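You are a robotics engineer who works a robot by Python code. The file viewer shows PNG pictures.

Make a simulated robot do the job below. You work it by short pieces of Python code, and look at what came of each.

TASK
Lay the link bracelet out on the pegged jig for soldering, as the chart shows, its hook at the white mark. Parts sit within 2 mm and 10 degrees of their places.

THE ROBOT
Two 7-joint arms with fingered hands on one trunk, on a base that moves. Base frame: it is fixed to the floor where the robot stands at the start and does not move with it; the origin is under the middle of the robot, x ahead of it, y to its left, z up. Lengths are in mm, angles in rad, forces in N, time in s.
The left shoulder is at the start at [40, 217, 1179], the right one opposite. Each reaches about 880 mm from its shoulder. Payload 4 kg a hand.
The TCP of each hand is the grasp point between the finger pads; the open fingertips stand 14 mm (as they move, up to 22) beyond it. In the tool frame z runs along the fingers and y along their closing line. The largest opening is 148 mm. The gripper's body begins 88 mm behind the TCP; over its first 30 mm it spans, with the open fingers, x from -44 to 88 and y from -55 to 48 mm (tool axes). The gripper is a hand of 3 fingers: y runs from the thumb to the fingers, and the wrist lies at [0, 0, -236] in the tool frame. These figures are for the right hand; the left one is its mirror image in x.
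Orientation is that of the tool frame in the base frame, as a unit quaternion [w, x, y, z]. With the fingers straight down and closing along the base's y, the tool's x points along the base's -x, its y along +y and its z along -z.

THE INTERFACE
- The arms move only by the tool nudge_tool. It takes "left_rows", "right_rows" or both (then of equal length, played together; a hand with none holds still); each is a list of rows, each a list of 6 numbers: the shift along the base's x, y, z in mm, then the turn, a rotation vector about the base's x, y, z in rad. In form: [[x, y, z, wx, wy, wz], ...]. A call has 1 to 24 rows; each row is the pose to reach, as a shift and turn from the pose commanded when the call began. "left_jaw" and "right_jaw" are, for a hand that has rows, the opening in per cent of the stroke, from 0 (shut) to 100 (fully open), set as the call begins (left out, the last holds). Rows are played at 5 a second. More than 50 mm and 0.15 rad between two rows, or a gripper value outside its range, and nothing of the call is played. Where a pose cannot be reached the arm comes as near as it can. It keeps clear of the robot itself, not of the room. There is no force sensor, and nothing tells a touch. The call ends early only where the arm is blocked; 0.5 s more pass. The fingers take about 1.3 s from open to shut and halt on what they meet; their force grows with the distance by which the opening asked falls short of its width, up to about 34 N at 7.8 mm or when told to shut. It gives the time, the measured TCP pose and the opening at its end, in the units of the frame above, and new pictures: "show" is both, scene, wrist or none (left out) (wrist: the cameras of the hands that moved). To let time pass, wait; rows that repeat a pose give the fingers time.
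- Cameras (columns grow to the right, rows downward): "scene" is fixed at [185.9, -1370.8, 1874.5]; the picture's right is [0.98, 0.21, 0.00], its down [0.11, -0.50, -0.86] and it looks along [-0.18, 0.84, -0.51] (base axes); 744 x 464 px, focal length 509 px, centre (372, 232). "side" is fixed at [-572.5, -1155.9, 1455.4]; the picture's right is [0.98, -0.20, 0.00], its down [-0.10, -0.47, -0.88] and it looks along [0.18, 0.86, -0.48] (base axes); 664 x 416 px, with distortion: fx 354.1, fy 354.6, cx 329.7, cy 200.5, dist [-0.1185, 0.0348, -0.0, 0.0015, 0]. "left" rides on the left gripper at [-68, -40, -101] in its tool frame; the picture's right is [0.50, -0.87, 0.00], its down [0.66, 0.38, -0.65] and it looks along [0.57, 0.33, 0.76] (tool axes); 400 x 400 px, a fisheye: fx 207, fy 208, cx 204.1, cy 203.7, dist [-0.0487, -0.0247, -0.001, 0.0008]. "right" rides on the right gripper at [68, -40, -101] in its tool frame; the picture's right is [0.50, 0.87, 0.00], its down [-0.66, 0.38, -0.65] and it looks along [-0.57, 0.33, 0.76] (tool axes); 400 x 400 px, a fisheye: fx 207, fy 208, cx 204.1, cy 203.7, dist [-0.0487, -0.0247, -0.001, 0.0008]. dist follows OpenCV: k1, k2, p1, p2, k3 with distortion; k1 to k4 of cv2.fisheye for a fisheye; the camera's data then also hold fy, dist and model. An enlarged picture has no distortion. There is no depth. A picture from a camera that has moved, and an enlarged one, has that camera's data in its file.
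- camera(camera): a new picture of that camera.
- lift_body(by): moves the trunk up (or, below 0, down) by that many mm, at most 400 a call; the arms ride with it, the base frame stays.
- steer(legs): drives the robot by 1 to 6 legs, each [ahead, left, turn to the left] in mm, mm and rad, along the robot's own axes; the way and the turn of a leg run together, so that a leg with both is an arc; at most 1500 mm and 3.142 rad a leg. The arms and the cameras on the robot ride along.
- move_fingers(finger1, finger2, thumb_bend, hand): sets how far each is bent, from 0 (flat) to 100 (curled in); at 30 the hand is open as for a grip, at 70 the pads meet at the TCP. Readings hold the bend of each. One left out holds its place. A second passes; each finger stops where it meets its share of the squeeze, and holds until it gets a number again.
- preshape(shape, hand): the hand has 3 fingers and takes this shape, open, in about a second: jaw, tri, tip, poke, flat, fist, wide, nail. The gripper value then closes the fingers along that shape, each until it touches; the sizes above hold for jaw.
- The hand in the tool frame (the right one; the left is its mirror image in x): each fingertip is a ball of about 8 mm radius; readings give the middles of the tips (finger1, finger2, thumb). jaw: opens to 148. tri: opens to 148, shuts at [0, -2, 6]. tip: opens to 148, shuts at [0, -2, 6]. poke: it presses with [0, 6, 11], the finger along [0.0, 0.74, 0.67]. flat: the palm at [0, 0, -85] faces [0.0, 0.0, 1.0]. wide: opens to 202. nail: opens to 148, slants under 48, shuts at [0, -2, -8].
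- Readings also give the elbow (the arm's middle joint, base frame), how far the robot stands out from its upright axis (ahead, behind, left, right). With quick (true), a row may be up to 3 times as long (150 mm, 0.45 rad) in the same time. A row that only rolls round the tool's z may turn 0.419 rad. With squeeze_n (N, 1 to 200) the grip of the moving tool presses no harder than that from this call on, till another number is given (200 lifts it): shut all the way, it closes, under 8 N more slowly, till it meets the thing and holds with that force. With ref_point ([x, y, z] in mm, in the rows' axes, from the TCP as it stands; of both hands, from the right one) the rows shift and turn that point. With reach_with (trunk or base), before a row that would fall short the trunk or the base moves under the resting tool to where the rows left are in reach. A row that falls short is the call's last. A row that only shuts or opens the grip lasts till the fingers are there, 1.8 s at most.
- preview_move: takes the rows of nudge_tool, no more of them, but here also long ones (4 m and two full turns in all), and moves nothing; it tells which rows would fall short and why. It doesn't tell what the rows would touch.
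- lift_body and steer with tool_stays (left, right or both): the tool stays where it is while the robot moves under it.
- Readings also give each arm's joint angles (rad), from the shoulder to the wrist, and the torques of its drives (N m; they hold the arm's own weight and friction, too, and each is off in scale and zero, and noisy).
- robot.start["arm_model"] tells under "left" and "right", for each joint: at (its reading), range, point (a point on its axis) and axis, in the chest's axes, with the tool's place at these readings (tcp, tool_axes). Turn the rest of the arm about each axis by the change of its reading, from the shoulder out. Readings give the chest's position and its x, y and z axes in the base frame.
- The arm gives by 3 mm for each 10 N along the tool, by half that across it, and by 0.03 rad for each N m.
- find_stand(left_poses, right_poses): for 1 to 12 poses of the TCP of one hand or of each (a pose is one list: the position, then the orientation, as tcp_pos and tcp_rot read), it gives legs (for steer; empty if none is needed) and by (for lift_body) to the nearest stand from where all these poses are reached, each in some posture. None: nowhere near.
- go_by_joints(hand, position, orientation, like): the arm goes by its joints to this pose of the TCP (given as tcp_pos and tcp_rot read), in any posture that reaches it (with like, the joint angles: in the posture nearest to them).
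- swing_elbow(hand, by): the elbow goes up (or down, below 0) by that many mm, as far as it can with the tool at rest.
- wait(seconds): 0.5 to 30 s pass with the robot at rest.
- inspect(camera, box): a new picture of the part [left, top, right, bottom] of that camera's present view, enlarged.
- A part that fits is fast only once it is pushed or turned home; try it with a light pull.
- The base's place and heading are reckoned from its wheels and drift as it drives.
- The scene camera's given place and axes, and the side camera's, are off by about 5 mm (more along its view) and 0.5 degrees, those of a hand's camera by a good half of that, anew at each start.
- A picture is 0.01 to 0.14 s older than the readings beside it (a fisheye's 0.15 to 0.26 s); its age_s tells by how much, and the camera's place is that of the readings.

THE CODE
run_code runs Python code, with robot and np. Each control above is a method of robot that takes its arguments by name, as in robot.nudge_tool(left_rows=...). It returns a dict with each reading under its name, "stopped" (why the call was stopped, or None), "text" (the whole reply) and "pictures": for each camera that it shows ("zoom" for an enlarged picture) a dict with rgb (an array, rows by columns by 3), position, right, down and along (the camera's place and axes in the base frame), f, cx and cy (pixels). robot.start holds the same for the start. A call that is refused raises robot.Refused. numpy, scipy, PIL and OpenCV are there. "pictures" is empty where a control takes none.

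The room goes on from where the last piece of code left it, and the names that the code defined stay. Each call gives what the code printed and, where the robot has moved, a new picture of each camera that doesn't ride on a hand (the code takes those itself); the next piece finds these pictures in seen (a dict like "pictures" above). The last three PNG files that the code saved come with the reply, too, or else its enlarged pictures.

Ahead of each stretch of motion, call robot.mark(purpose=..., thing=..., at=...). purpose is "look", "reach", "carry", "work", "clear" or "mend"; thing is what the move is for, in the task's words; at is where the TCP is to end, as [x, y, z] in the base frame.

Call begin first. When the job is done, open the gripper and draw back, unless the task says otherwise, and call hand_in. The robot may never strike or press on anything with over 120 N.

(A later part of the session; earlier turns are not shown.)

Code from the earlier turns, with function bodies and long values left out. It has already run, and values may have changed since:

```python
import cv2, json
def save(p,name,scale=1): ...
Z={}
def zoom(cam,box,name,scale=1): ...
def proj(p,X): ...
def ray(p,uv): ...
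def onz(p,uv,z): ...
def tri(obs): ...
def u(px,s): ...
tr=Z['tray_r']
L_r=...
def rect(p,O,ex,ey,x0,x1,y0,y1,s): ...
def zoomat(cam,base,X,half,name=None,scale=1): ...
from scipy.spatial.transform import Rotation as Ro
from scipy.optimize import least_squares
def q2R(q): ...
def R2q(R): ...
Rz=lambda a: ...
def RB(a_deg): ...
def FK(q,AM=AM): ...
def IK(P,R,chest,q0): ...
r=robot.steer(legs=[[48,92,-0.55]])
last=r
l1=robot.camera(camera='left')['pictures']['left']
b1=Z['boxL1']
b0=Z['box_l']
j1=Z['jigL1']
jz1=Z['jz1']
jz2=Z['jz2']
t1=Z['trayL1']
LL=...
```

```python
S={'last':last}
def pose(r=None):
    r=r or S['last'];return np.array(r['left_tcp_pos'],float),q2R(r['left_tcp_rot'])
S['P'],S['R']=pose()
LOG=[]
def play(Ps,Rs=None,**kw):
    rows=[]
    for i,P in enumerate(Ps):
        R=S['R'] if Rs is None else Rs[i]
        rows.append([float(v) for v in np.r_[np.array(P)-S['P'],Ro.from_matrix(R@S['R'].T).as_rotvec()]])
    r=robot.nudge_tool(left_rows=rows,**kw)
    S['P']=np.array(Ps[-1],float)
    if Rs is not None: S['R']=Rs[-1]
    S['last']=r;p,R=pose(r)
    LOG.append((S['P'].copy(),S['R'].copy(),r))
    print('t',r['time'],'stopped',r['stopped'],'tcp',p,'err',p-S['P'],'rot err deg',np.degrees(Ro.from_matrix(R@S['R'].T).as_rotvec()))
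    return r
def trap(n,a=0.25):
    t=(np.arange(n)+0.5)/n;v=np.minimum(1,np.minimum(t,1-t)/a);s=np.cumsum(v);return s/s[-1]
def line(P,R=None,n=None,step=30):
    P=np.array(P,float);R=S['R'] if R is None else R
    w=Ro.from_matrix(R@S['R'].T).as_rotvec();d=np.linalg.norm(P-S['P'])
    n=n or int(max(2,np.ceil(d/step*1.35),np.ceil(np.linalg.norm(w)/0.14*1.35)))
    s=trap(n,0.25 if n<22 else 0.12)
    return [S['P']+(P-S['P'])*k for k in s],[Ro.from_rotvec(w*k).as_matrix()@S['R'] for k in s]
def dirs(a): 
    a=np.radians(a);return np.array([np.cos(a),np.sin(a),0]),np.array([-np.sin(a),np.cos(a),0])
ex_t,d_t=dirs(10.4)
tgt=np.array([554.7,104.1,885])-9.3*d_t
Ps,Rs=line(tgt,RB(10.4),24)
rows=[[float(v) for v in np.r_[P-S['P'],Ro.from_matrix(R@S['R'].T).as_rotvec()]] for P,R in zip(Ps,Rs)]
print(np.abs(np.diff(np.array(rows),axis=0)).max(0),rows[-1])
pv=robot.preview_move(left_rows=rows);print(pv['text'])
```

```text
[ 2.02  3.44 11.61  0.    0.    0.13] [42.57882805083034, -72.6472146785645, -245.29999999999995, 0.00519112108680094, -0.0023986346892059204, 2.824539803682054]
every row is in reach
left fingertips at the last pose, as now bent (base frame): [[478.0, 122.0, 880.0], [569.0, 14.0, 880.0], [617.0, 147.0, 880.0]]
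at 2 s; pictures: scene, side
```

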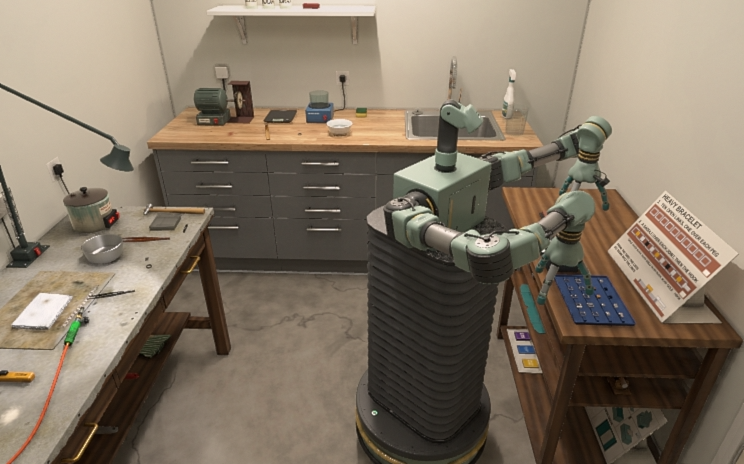

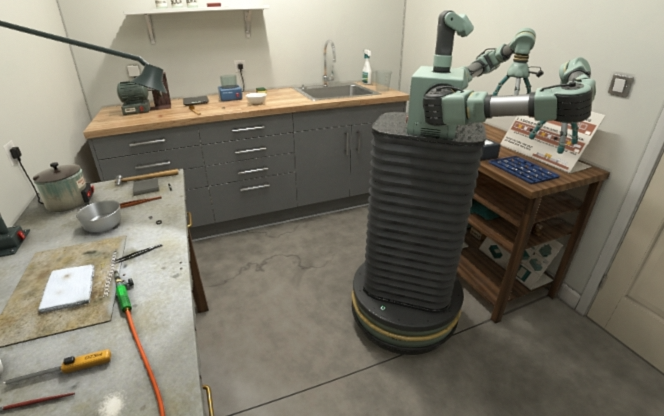

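```python
robot.mark(purpose='reach',thing='first link on the tray',at=[float(v) for v in tgt])
r=play(Ps,Rs,left_jaw=24,squeeze_n=5);print(r['text'])
l2=robot.camera(camera='left')['pictures']['left'];save(l2,'l.png',2)
r0=robot.camera(camera='right')['pictures']['right']
zoomat('right',r0,tgt+[0,0,10],22,'rz',2);
```

```text
t 8.1 stopped None tcp [554.1  94.6 886.3] err [-2.28 -0.35  1.3 ] rot err deg [0.04 0.36 0.06]
time: 8.1
left_tcp_pos: [554.1, 94.6, 886.3]
left_tcp_rot: [0.001, 0.908, -0.419, -0.003]
left_finger_gap: 34.1
left_shape: jaw
left_bend: [60.0, 60.0, 61.0]
left_fingertips: [[-21.9, 12.8, 6.1], [21.8, 12.9, 6.0], [0.3, -26.2, 6.4]]
left_joint angles: [1.037, 0.953, -1.07, 2.154, -2.585, 2.224, 1.564]
left_joint torques: [13.22, 3.91, 6.34, 1.07, -0.09, 0.23, -0.1]
left_elbow: [542.8, 370.3, 1074.5]
right_tcp_pos: [430.1, -201.6, 1061.0]
right_tcp_rot: [-0.001, 0.273, 0.962, 0.001]
right_finger_gap: 147.8
right_shape: jaw
right_bend: [30.0, 30.0, 30.0]
right_fingertips: [[71.4, 41.4, 6.4], [-71.5, 41.0, 6.5], [0.6, -81.4, 5.7]]
right_joint angles: [1.768, 0.365, -1.445, 1.792, -2.08, 2.128, 2.297]
right_joint torques: [16.84, -0.4, 6.21, -0.31, -0.05, 0.01, -0.14]
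right_elbow: [235.0, -396.6, 1251.5]
left joints allow a turn about the tool's z of: [5.061, -1.571]
trunk travel left (down, up): [-350.0, 156.0]
robot x, y, heading: [72.0, 75.4, -0.546]
stands out: [532.0, 276.0, 574.0, 377.0]
chest position: [75.4, 72.4, 1180.4]
chest axes: [[0.853, -0.5218, -0.0044], [0.5218, 0.853, -0.0011], [0.0043, -0.0014, 1.0]]
rz 4.09 times; it has an f, cx and cy of it
at 8 s; pictures: scene, side, l.png, rz.png
```

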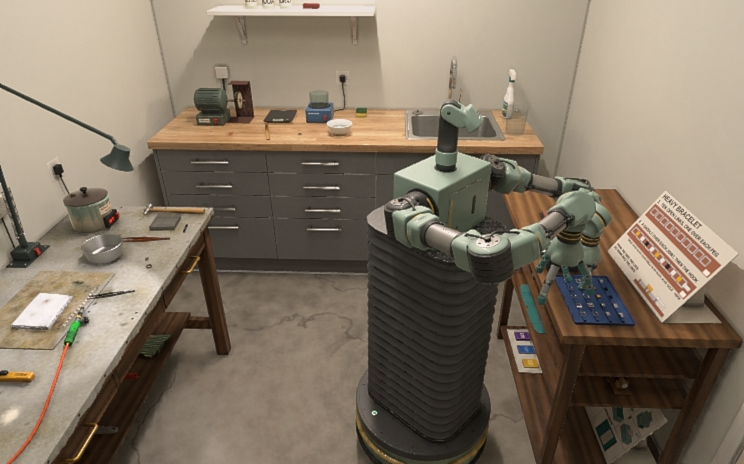

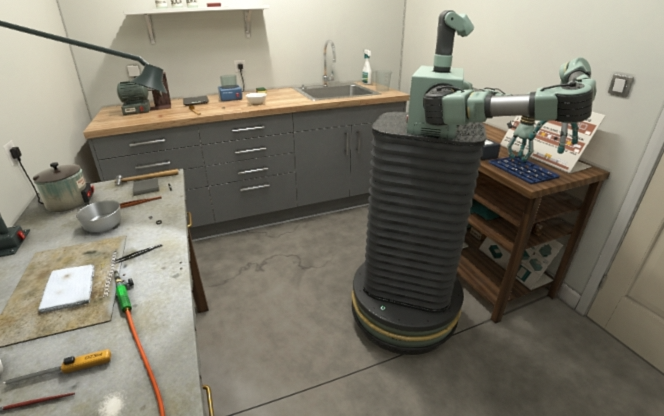

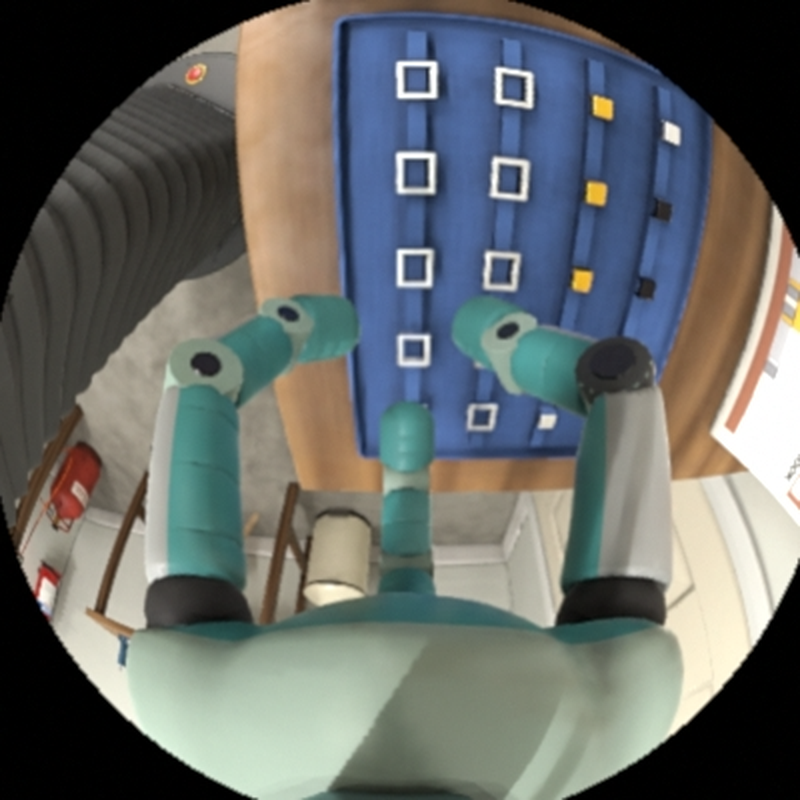

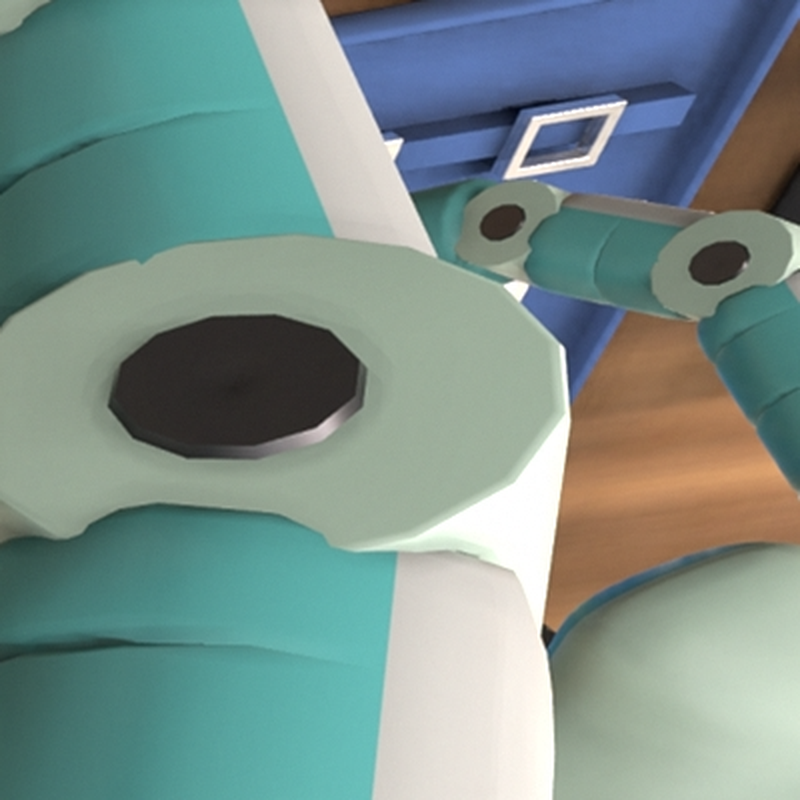

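```python
p=zoom('left',[128,125,278,245],'tips',2.5)
r=robot.inspect(camera='side',box=[508,132,540,164]);save(r['pictures']['zoom'],'tip3.png',1.5)
r=robot.inspect(camera='scene',box=[555,255,610,305]);save(r['pictures']['zoom'],'tip4.png',1.5)
```

```text
tips 2.37 times; it has an f, cx and cy of its own (400, 400, 3)
at 8 s; pictures: tips.png, tip3.png, tip4.png
```

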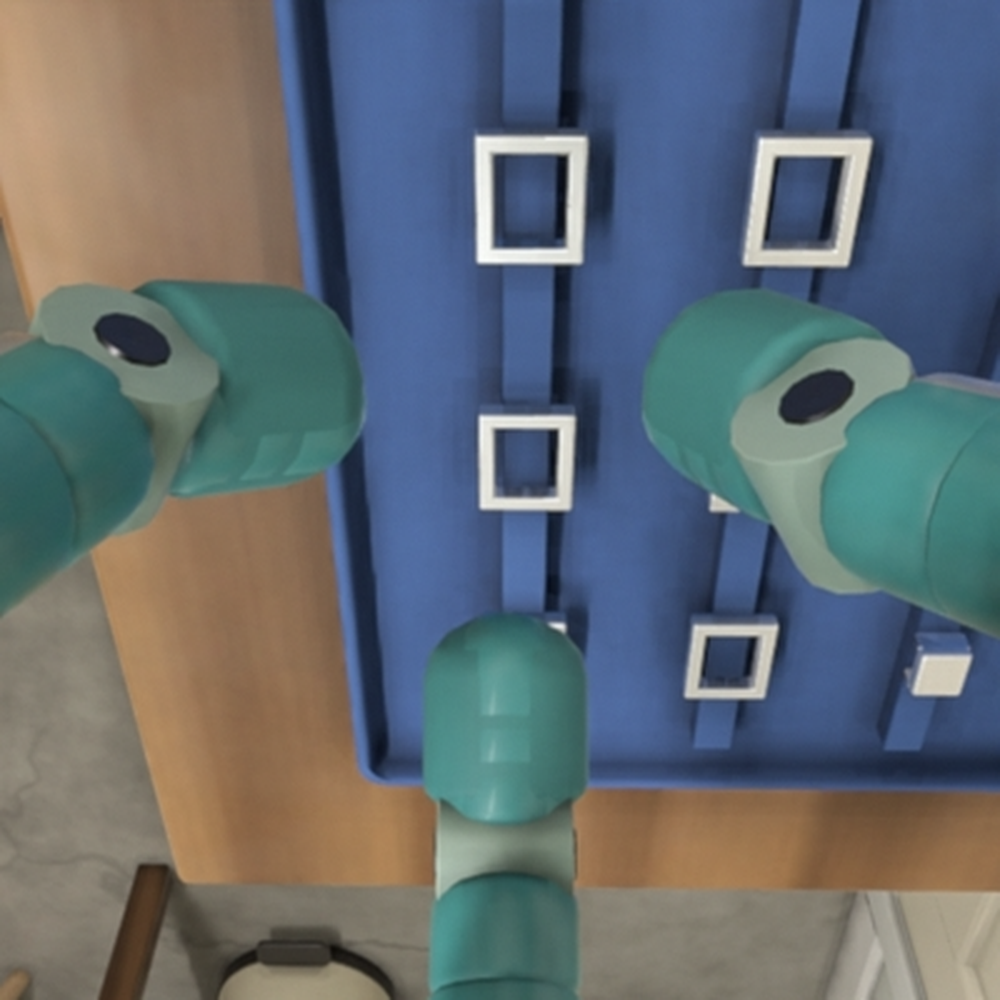

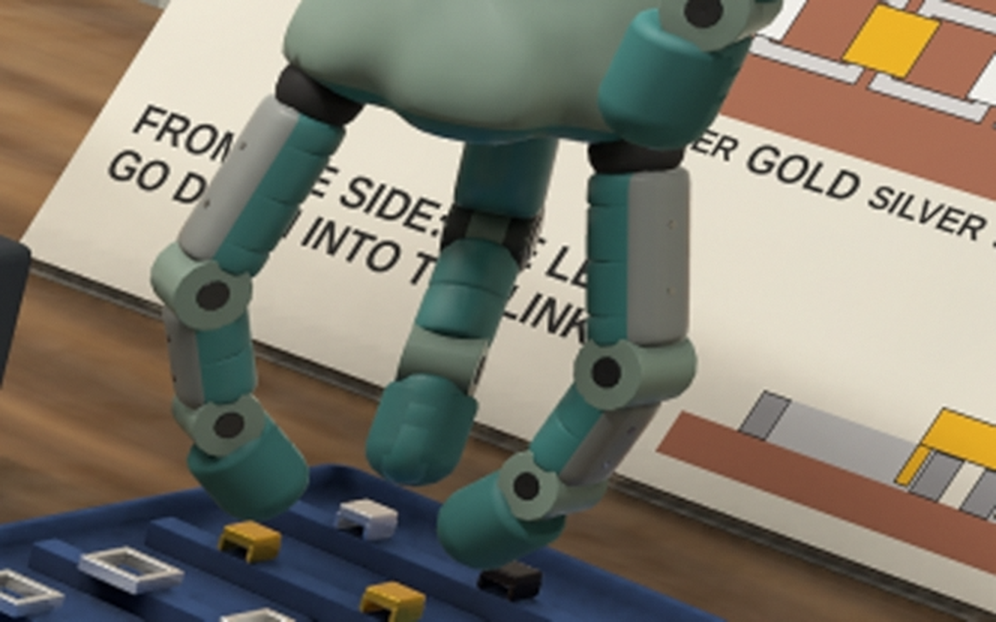

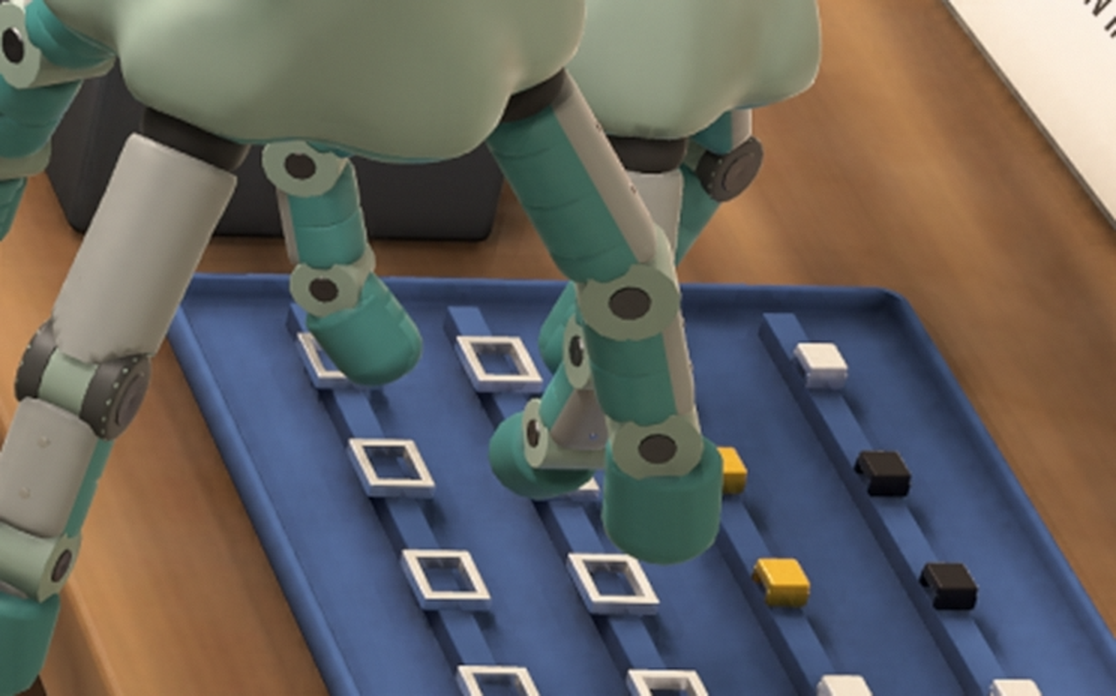

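```python
# pictures of the tray from this hover first (free)
def tile(cam,base,X,f=1240):
    # a zoom of about the wanted focal length, centred on X
    uv=proj(base,X)[0];d=np.asarray(X,float)-base['position']
    z=d@base['along'];a=d@base['right']/z;b=d@base['down']/z
    h=200/f
    dirs_=[base['along']+base['right']*(a+i*h)+base['down']*(b+j*h) for i,j in((-1,0),(1,0),(0,-1),(0,1))]
    uvs=proj(base,base['position']+100*np.array(dirs_))
    hw=min((uvs[1,0]-uvs[0,0]),(uvs[3,1]-uvs[2,1]))/2
    box=[uv[0]-hw,uv[1]-hw,uv[0]+hw,uv[1]+hw]
    box=[int(round(v)) for v in box]
    return robot.inspect(camera=cam,box=box)['pictures']['zoom']
TP={}
for i,(a,b) in enumerate(zip(L_r,LL)):
    for k,(x,y) in enumerate(zip(a,b)): TP[i,k]=tri([(tr,u(x,2.5)),(t1,u(y,2.5))])[0]
V2={'base':l2,'r':S['last'],'tiles':{k:tile('left',l2,TP[k]) for k in TP}}
print([int(V2['tiles'][k]['f']) for k in TP])
r=robot.move_fingers(finger2=100,hand='left');S['last']=r
for k in ('left_bend','left_fingertips','left_finger_gap','left_tcp_pos','stopped'):print(k,r[k])
p=zoom('left',[128,125,278,245],'tips2',2.5)
r=robot.inspect(camera='side',box=[508,132,540,164]);save(r['pictures']['zoom'],'tip3.png',1.5)
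def mosaic(ims,ncol,name,scale=1):
    ims=[np.asarray(i['rgb'] if isinstance(i,dict) else i) for i in ims]
    while len(ims)%ncol: ims.append(np.zeros_like(ims[0]))
    M=np.vstack([np.hstack(ims[i:i+ncol]) for i in range(0,len(ims),ncol)])
    save({'rgb':M},name,scale)
mosaic([V2['tiles'][k] for k in [(0,2),(1,2),(2,2),(3,2),(0,3),(2,3)]],3,'m.png')
```

```text
[1223, 1205, 1200, 1184, 1184, 1210, 1198, 1134, 1058, 972, 1218, 1191, 1095, 926, 788, 1186, 1174, 1034, 876, 626]
left_bend [60.0, 70.0, 61.0]
left_fingertips [[-21.9, 12.8, 6.1], [10.1, 6.2, 2.7], [0.3, -26.2, 6.4]]
left_finger_gap 29.6
left_tcp_pos [553.8, 94.4, 886.4]
stopped None
tips2 2.37 times; it has an f, cx and cy of its own (400, 400, 3)
at 9 s; pictures: scene, side, tips2.png, tip3.png, m.png
```

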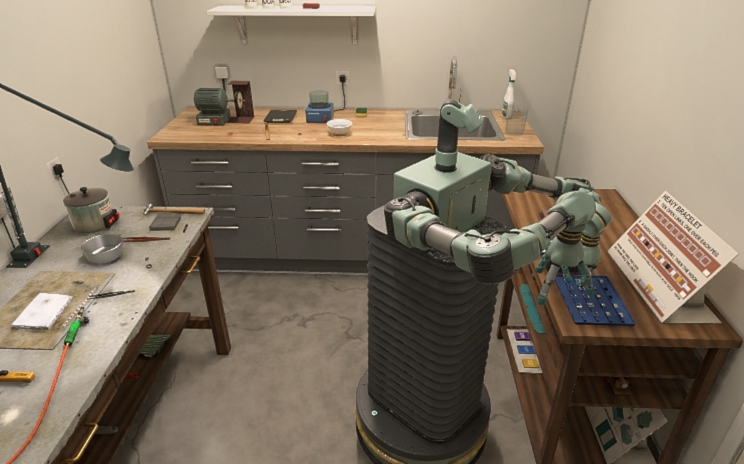

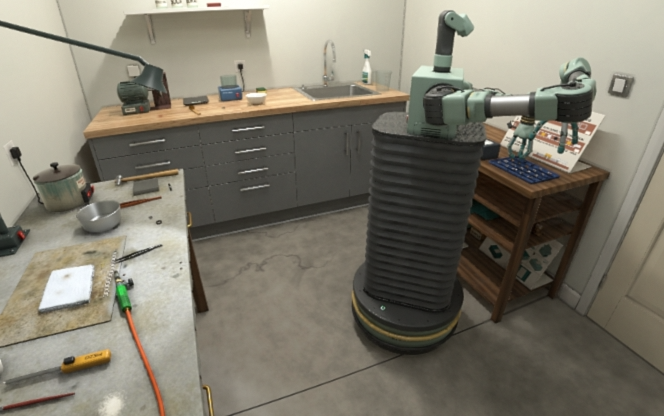

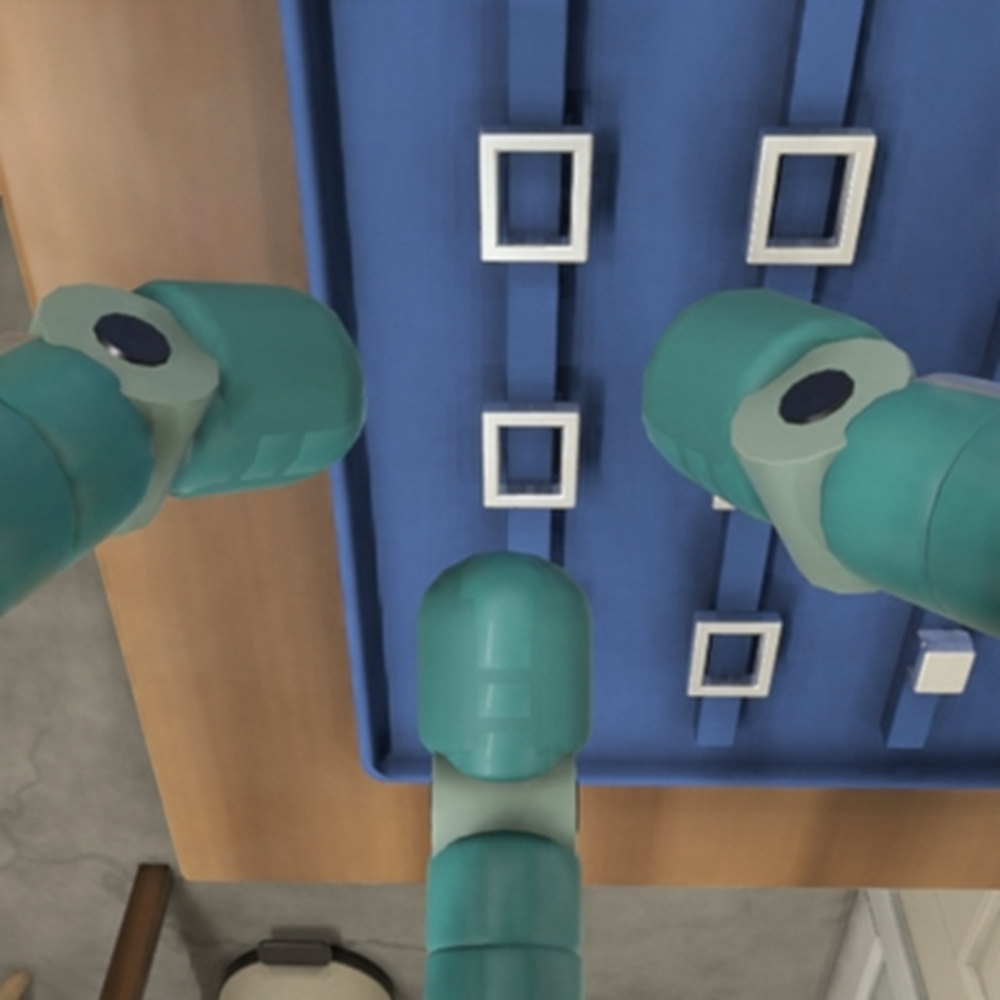

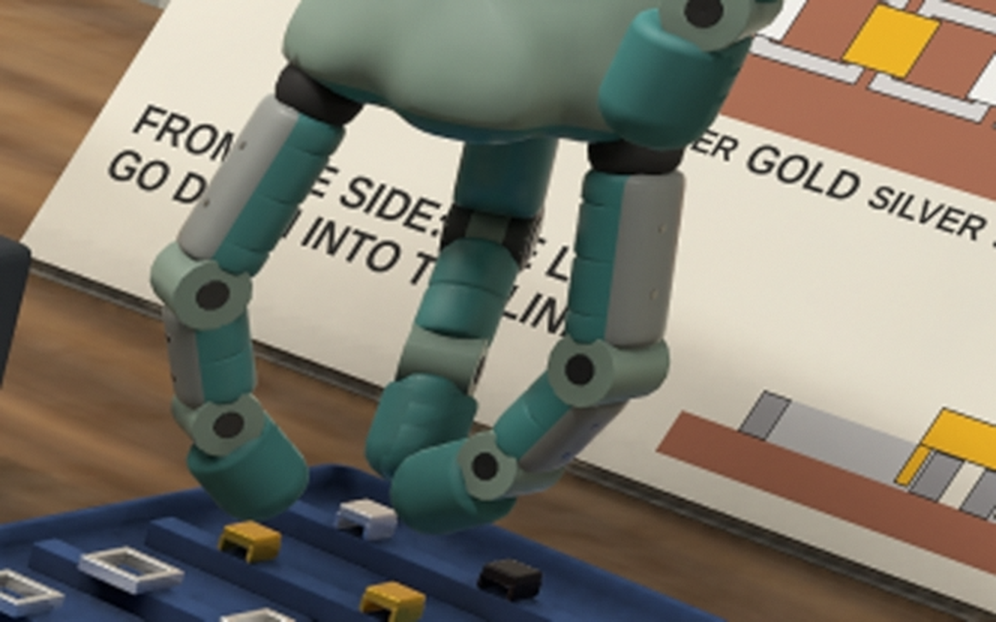

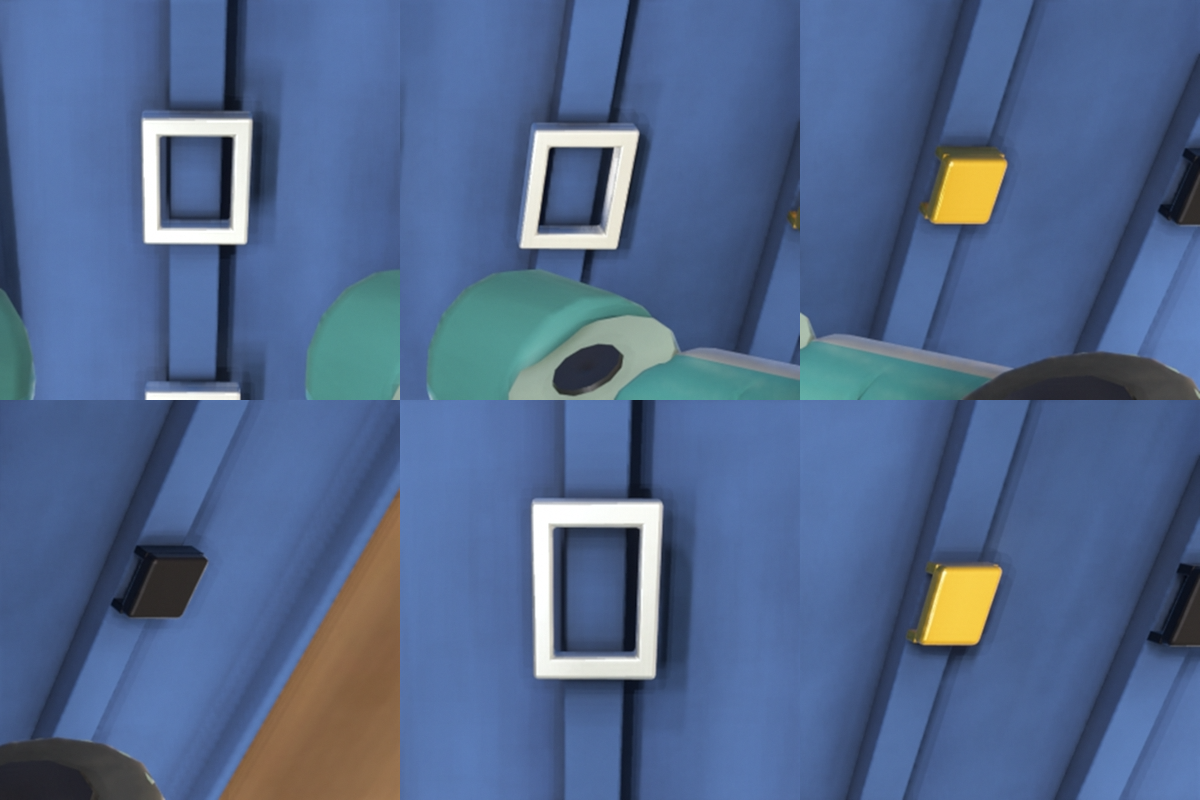

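```python
r=robot.camera(camera='left');print(r['text']);print(r.keys());l3=r['pictures']['left']
print(l2['position'],l3['position'],l2['along'],l3['along'])
print([V2['tiles'][k]['position'] for k in [(0,0),(1,2),(3,4)]])
p=zoom('left',[128,125,278,245],'tips3',2)
print(S['last']['text'])
```

```text
taken
dict_keys(['stopped', 'text', 'taken', 'pictures'])
[539.7 173.3 986.4] [539.4 173.1 986.6] [ 0.11 -0.64 -0.76] [ 0.11 -0.64 -0.76]
[array([539.7, 173.3, 986.4]), array([539.7, 173.3, 986.4]), array([539.7, 173.3, 986.4])]
tips3 2.37 times; it has an f, cx and cy of its own (400, 400, 3)
time: 9.5
left_tcp_pos: [553.8, 94.4, 886.4]
left_tcp_rot: [0.001, 0.908, -0.419, -0.003]
left_finger_gap: 29.6
left_shape: fingers
left_bend: [60.0, 70.0, 61.0]
left_fingertips: [[-21.9, 12.8, 6.1], [10.1, 6.2, 2.7], [0.3, -26.2, 6.4]]
left_joint angles: [1.037, 0.953, -1.07, 2.154, -2.585, 2.224, 1.564]
left_joint torques: [12.65, 4.99, 6.05, 0.72, -0.02, 0.13, -0.24]
left_elbow: [542.8, 370.3, 1074.5]
right_tcp_pos: [430.2, -201.6, 1061.0]
right_tcp_rot: [-0.001, 0.273, 0.962, 0.001]
right_finger_gap: 147.8
right_shape: jaw
right_bend: [30.0, 30.0, 30.0]
right_fingertips: [[71.4, 41.4, 6.4], [-71.5, 41.0, 6.5], [0.6, -81.4, 5.7]]
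right_joint angles: [1.768, 0.365, -1.445, 1.792, -2.08, 2.128, 2.297]
right_joint torques: [16.84, -0.78, 6.45, 0.17, -0.11, -0.08, -0.19]
right_elbow: [235.0, -396.6, 1251.5]
trunk travel left (down, up): [-350.0, 156.0]
robot x, y, heading: [72.0, 75.4, -0.546]
stands out: [532.0, 276.0, 574.0, 377.0]
chest position: [75.4, 72.4, 1180.4]
chest axes: [[0.853, -0.5218, -0.0044], [0.5218, 0.853, -0.0011], [0.0043, -0.0014, 1.0]]
at 9 s; pictures: tips3.png
```

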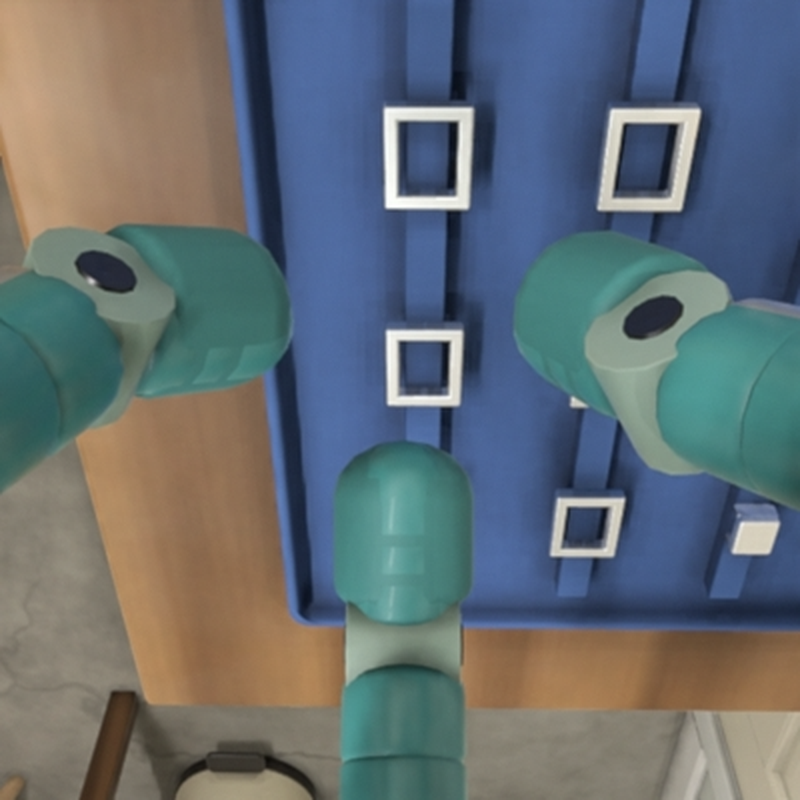

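```python
V2={'base':l3,'r':S['last'],'tiles':{k:tile('left',l3,TP[k]) for k in TP}}
def crop(p,X,h,scale):
    uv=proj(p,X)[0];M=np.array([[scale,0,h*scale-uv[0]*scale],[0,scale,h*scale-uv[1]*scale]])
    return cv2.warpAffine(np.ascontiguousarray(p['rgb']),M,(int(2*h*scale),int(2*h*scale)),flags=cv2.INTER_CUBIC)
ims=[crop(V2['tiles'][k],TP[k],90,3) for k in [(0,1),(1,0),(2,0),(2,1),(2,2),(3,2)]]
mosaic(ims,3,'m.png')
pp=tile('left',l3,TP[2,2],2400);print(pp['f']);pq=tile('left',l3,TP[0,1],2400)
mosaic([pp,pq],2,'m2.png',2)
```

```text
1492.2
at 9 s; pictures: m.png, m2.png
```

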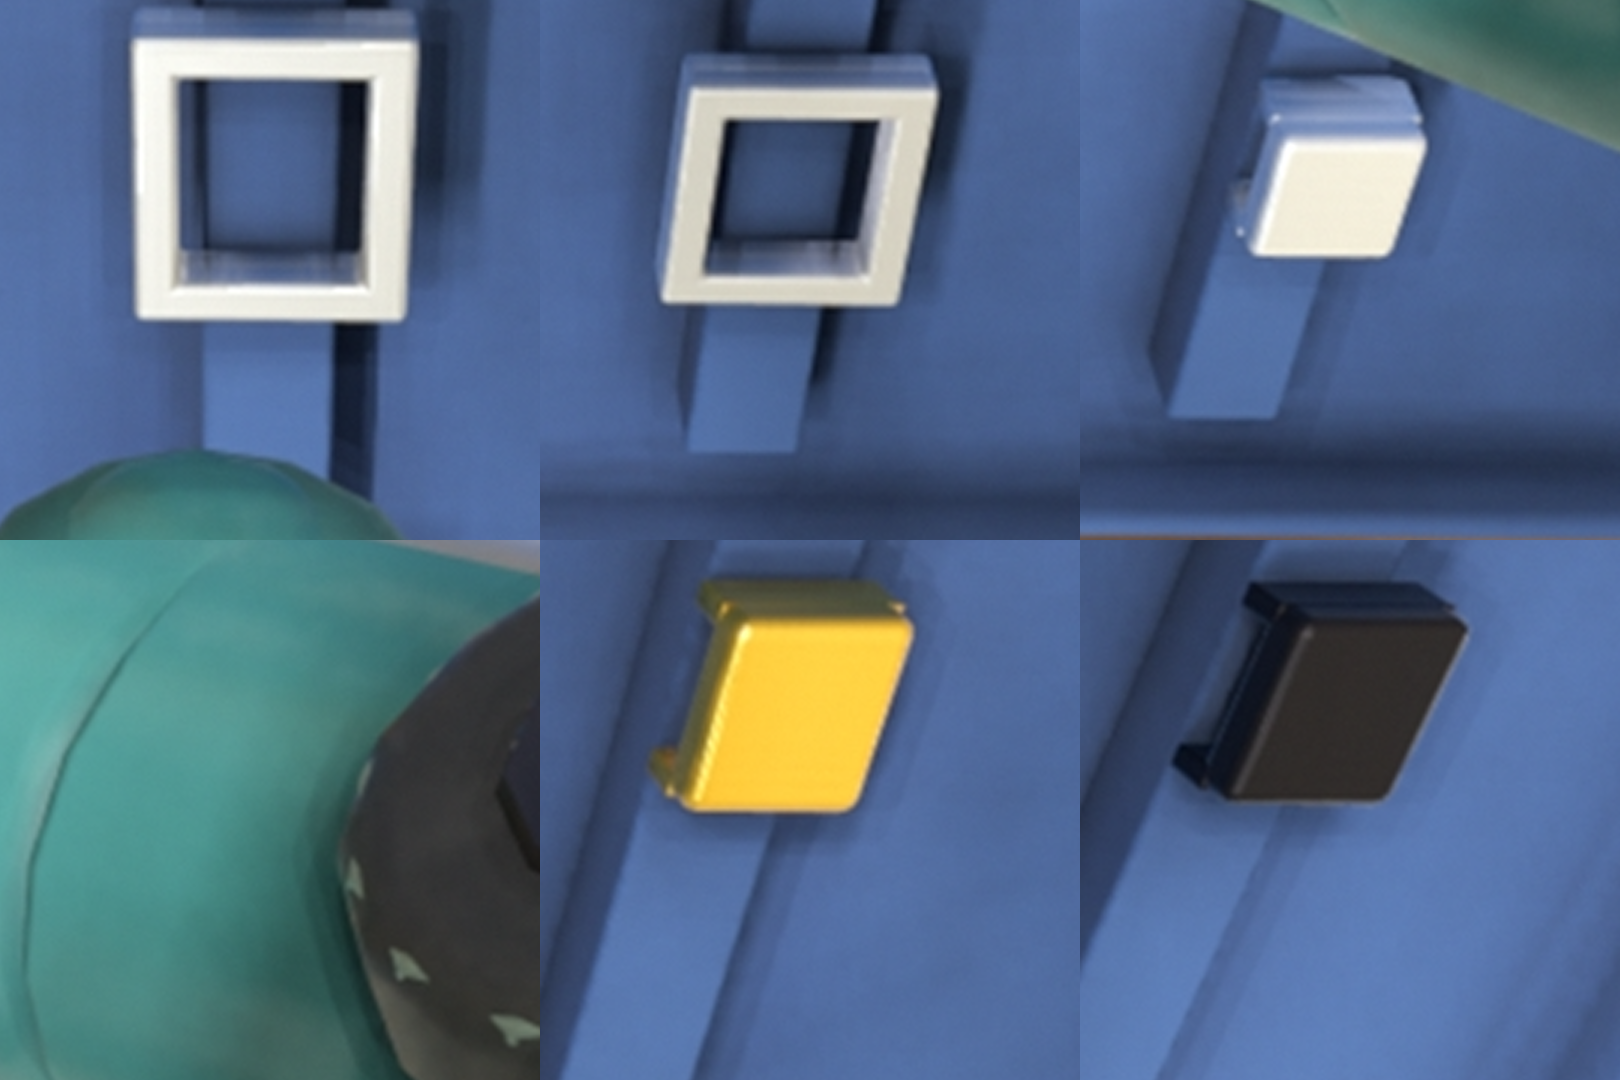

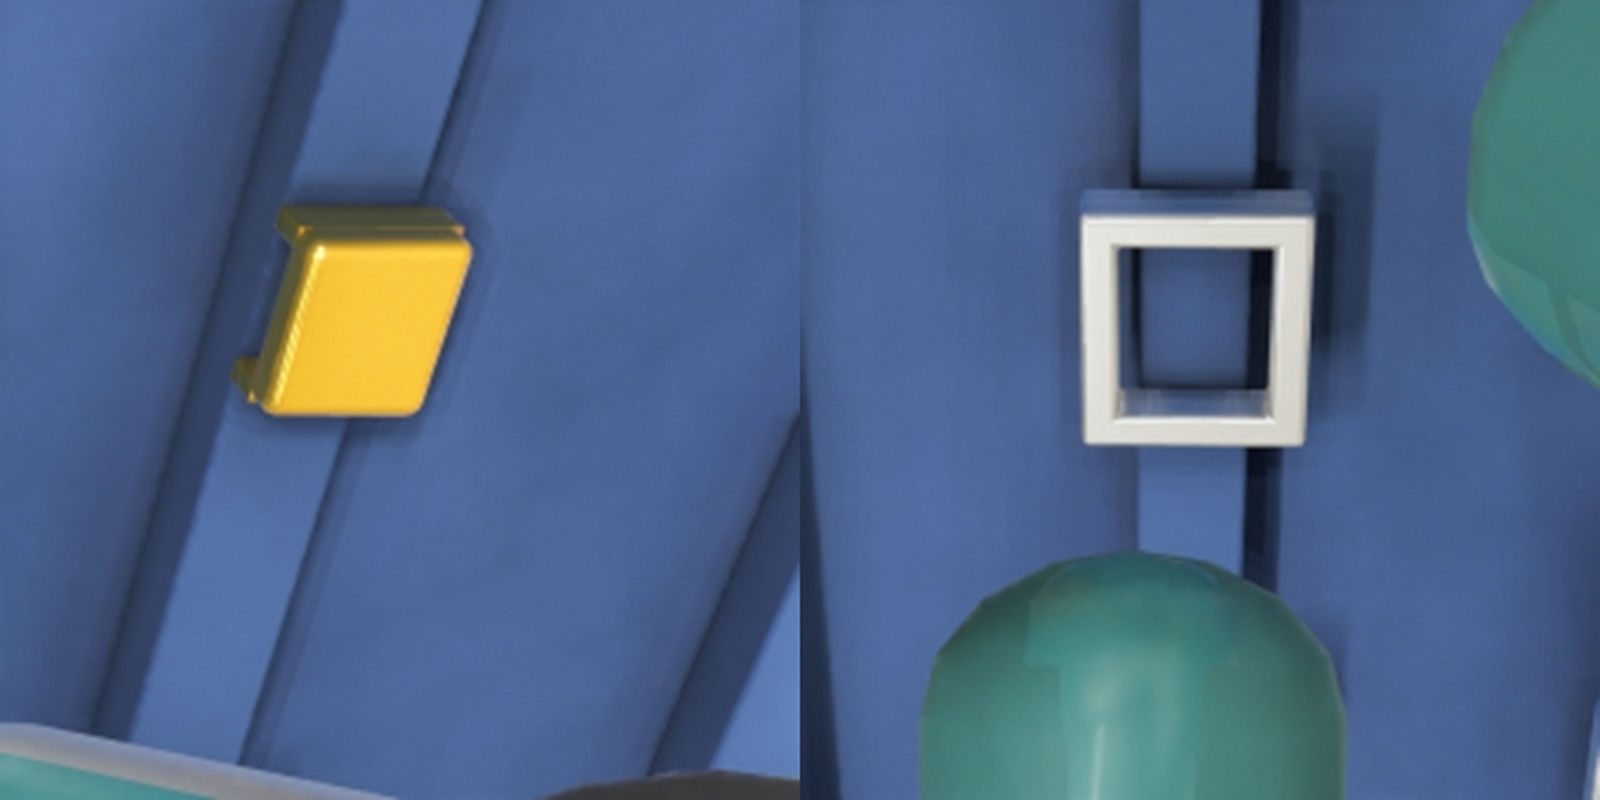

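```python
from scipy.ndimage import map_coordinates, gaussian_filter, gaussian_filter1d
X_,Y_,Z_=np.eye(3)
def E(a,b,n1,n2,rb=0.,mode='any',pol=0,tag='',w=1.):
    # edge a-b between faces n1 (the face of interest) and n2; mode: sil / any; pol +1: inside brighter
    return dict(a=np.array(a,float),b=np.array(b,float),n1=np.array(n1,float),n2=np.array(n2,float),rb=rb,mode=mode,pol=pol,tag=tag,w=w)
def rect_edges(hx,hy,z,sg=1,rb=0.,m=0.8,mode='any',pol=1,tag='',cy=0.,top=1):
    o=[]
    for s in(-1,1):
        o.append(E([s*hx,cy-hy+m,z],[s*hx,cy+hy-m,z],Z_*top,X_*s*sg,rb,mode,pol,tag+('R' if s>0 else 'L')))
        o.append(E([-hx+m,cy+s*hy,z],[hx-m,cy+s*hy,z],Z_*top,Y_*s*sg,rb,mode,pol,tag+('N' if s>0 else 'F')))
    return o
def link_model(L=19,W=16,H=4,t=2.6,rb=0.3,mode='any'):
    return rect_edges(W/2,L/2,H,1,rb,mode=mode,tag='o')+rect_edges(W/2-t,L/2-t,H,-1,rb,mode=mode,tag='i')
def edge_geo(e,T,cam,s):
    # world points on the apparent edge and the outward direction
    R,t=T;a=R@e['a']+t;b=R@e['b']+t;n1=R@e['n1'];n2=R@e['n2']
    P=a+(b-a)*np.asarray(s)[:,None];v=cam-(a+b)/2;v/=np.linalg.norm(v);dv=(b-a)/np.linalg.norm(b-a)
    f1,f2=n1@v>0,n2@v>0;sil=f1!=f2;bis=(n1+n2)/np.linalg.norm(n1+n2)
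    n=np.cross(dv,v);n/=np.linalg.norm(n)
    C=P-e['rb']*(n1+n2)/(1+n1@n2)
    if sil:
        n=n*np.sign(n@bis);Q=C+e['rb']*n
    else:
        n=n*np.sign(n@(n2-n1));Q=C+e['rb']*bis
    return Q,n,dv,sil,(f1 or f2)
def prep(p):
    if 'g' not in p:
        p['g']=np.stack([gaussian_filter(np.asarray(p['rgb'])[...,c].astype(np.float32),0.6) for c in range(3)],-1)
        a=np.asarray(p['rgb']).astype(np.float32)
        teal=((a[...,1]>a[...,0]+12)&(a[...,1]>a[...,2]-6)).astype(np.uint8)
        teal=cv2.morphologyEx(teal,cv2.MORPH_OPEN,np.ones((5,5),np.uint8))
        p['teal']=cv2.dilate(teal,np.ones((7,7),np.uint8))>0
    return p
def measure(p,edges,T,w=8,sp=0.7,thr=6,ch=(1,0,0),occ=None):
    prep(p);out=[];H,W=p['teal'].shape;ks=np.arange(-w,w+.01,.25)
    for ie,e in enumerate(edges):
        n=max(2,int(np.linalg.norm(e['b']-e['a'])/sp));s=(np.arange(n)+.5)/n
        Q,nw,dv,sil,vis=edge_geo(e,T,p['position'],s)
        if not vis or (e['mode']=='sil' and not sil): continue
        uv=proj(p,Q);tv=proj(p,Q+dv*.1)-uv;tv/=np.linalg.norm(tv,axis=1,keepdims=True)
        nv=np.c_[-tv[:,1],tv[:,0]];nv*=np.sign(((proj(p,Q+nw*.1)-uv)*nv).sum(1))[:,None]
        hid=occ(p['position'],Q) if occ is not None else np.zeros(n,bool)
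        for i in range(n):
            x,y=uv[i]
            if hid[i] or not(w+3<x<W-w-4 and w+3<y<H-w-4) or p['teal'][int(round(y)),int(round(x))]: continue
            pts=uv[i]+ks[:,None,None]*nv[i]+np.array([-2,-1,0,1,2])[None,:,None]*tv[i]
            prof=np.stack([map_coordinates(p['g'][...,c],[pts[...,1],pts[...,0]],order=1).mean(1) for c in range(3)],-1)
            g=gaussian_filter1d(prof,2,axis=0,order=1,mode='nearest')*4
            sc=np.linalg.norm(g,axis=1)/1.4 if e['pol']==0 else -e['pol']*(g@np.array(e.get('ch',ch),float))
            k=int(np.argmax(sc*np.exp(-.5*(ks/(w*.9))**2)))
            while 0<k<len(ks)-1 and (sc[k+1]>sc[k] or sc[k-1]>sc[k]): k+=1 if sc[k+1]>sc[k] else -1
            if k<=0 or k>=len(ks)-1 or sc[k]<thr: continue
            dk=.5*(sc[k-1]-sc[k+1])/(sc[k-1]-2*sc[k]+sc[k+1]-1e-9)
            out.append((ie,s[i],uv[i]+(ks[k]+dk*.25)*nv[i],nv[i],sil))
    by={}
    for ie,s,m,nv,sil in out: by.setdefault(ie,[]).append((s,m,nv))
    return {ie:(np.array([x[0] for x in v]),np.array([x[1] for x in v]),np.array([x[2] for x in v])) for ie,v in by.items()}
def resid(p,edges,T,M,split=False):
    o={}
    for ie,(s,m,nv) in M.items():
        Q=edge_geo(edges[ie],T,p['position'],s)[0];o[ie]=((m-proj(p,Q))*nv).sum(1)*edges[ie]['w']
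    if split: return o
    return np.concatenate(list(o.values())) if o else np.zeros(0)
def mkT(x): # x,y,z,yaw,pitch(about own x),roll(about own y) in deg
    x=list(x)+[0]*(6-len(x));return (Ro.from_euler('ZXY',x[3:6],degrees=True).as_matrix(),np.array(x[:3],float))
def fit(ps,edges,x0,free,ws=(14,6,3,2.5),prior=None,**kw):
    x=np.array(list(x0)+[0]*(6-len(x0)),float);ps=ps if isinstance(ps,list) else [ps];x00=x.copy()
    for w in ws:
        Ms=[measure(p,edges,mkT(x),w,**kw) for p in ps]
        def f(v):
            y=x.copy();y[free]=v;T=mkT(y)
            r=[resid(p,edges,T,M) for p,M in zip(ps,Ms)]
            if prior is not None: r.append(((y-x00)/np.array(prior))[free])
            return np.concatenate(r)
        s=least_squares(f,x[free],loss='soft_l1' if w>5 else 'cauchy',f_scale=max(0.5,w/8),x_scale=1.0,diff_step=None);x[free]=s.x
    return x,dict(n=len(s.fun),med=float(np.median(np.abs(s.fun))),M=Ms)
def draw(p,items,X,h=110,scale=4,Ms=None):
    c=proj(p,X)[0];im=crop(p,X,h,scale).copy()
    cv=lambda uv:tuple(int(round(v*16)) for v in ((uv-c)*scale+h*scale))
    for edges,T,col in items:
        for e in edges:
            Q,nw,dv,sil,vis=edge_geo(e,T,p['position'],[0,1])
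            if not vis: continue
            uv=proj(p,Q);cv2.line(im,cv(uv[0]),cv(uv[1]),col,1,cv2.LINE_AA,4)
    for M in Ms or []:
        for ie,(s,m,nv) in M.items():
            for q in m: cv2.circle(im,cv(q),24,(0,255,0),-1,cv2.LINE_AA,4)
    return im
LM=link_model()
ims=[];LP={}
for k in [(0,1),(0,2),(0,3),(0,4),(1,0),(1,2),(1,3),(1,4)]:
    p=V2['tiles'][k]
    a=np.asarray(p['rgb']);msk=(a[...,0]>170)&(a[...,2]>150);n,lab,st,cen=cv2.connectedComponentsWithStats(msk.astype(np.uint8))
    c0=proj(p,TP[k])[0];i=min([i for i in range(1,n) if st[i,4]>800],key=lambda i:np.linalg.norm(cen[i]-c0))
    X=onz(p,cen[i],817)[0]
    x,inf=fit(p,LM,[X[0],X[1],813,10.4],[0,1,2,3]);LP[k]=x
    print(k,x,inf['n'],round(inf['med'],2),{LM[i]['tag']:round(float(np.median(v)),2) for i,v in resid(p,LM,mkT(x),inf['M'][0],True).items()})
    ims.append(draw(p,[(LM,mkT(x),(255,0,0))],x[:3],110,2.5,inf['M']))
mosaic(ims[:3]+ims[4:7],3,'m.png')
```

```text
(0, 1) [562.56  61.15 805.19  10.21   0.     0.  ] 148 0.22 {'oL': -0.25, 'oF': 0.25, 'oR': -0.13, 'oN': 0.41, 'iL': 0.04, 'iF': -0.01, 'iR': 1.1, 'iN': 0.0}
(0, 2) [554.64 105.42 804.75  10.24   0.     0.  ] 148 0.22 {'oL': -0.37, 'oF': 0.18, 'oR': -0.11, 'oN': 0.26, 'iL': 0.08, 'iF': -0.48, 'iR': 1.23, 'iN': -0.17}
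(0, 3) [546.75 149.85 804.64  10.44   0.     0.  ] 148 0.31 {'oL': -0.57, 'oF': 0.12, 'oR': -0.19, 'oN': -0.63, 'iL': -0.2, 'iF': -0.12, 'iR': -0.28, 'iN': -0.64}
(0, 4) [538.77 194.74 803.51  10.36   0.     0.  ] 148 0.49 {'oL': -0.27, 'oF': -0.08, 'oR': -0.05, 'oN': 0.09, 'iL': -0.96, 'iF': -1.97, 'iR': -1.33, 'iN': 1.58}
(1, 0) [609.69  24.32 805.91  10.1    0.     0.  ] 148 0.13 {'oL': -0.03, 'oF': 0.27, 'oR': -0.06, 'oN': 0.25, 'iL': 0.06, 'iF': 0.33, 'iR': 0.03, 'iN': 0.46}
(1, 2) [593.89 112.84 805.72  10.17   0.     0.  ] 148 0.21 {'oL': -0.14, 'oF': 0.33, 'oR': -0.2, 'oN': 0.21, 'iL': -0.13, 'iF': 0.32, 'iR': -1.08, 'iN': 0.15}
(1, 3) [586.   157.1  805.65  10.28   0.     0.  ] 148 0.17 {'oL': -0.2, 'oF': 0.13, 'oR': -0.12, 'oN': 0.08, 'iL': -0.21, 'iF': 0.35, 'iR': -1.5, 'iN': -0.12}
(1, 4) [578.   201.31 806.08  10.29   0.     0.  ] 148 0.17 {'oL': 0.05, 'oF': 0.1, 'oR': -0.01, 'oN': 0.08, 'iL': -0.04, 'iF': 0.48, 'iR': -1.7, 'iN': 0.73}
at 9 s; pictures: m.png
```

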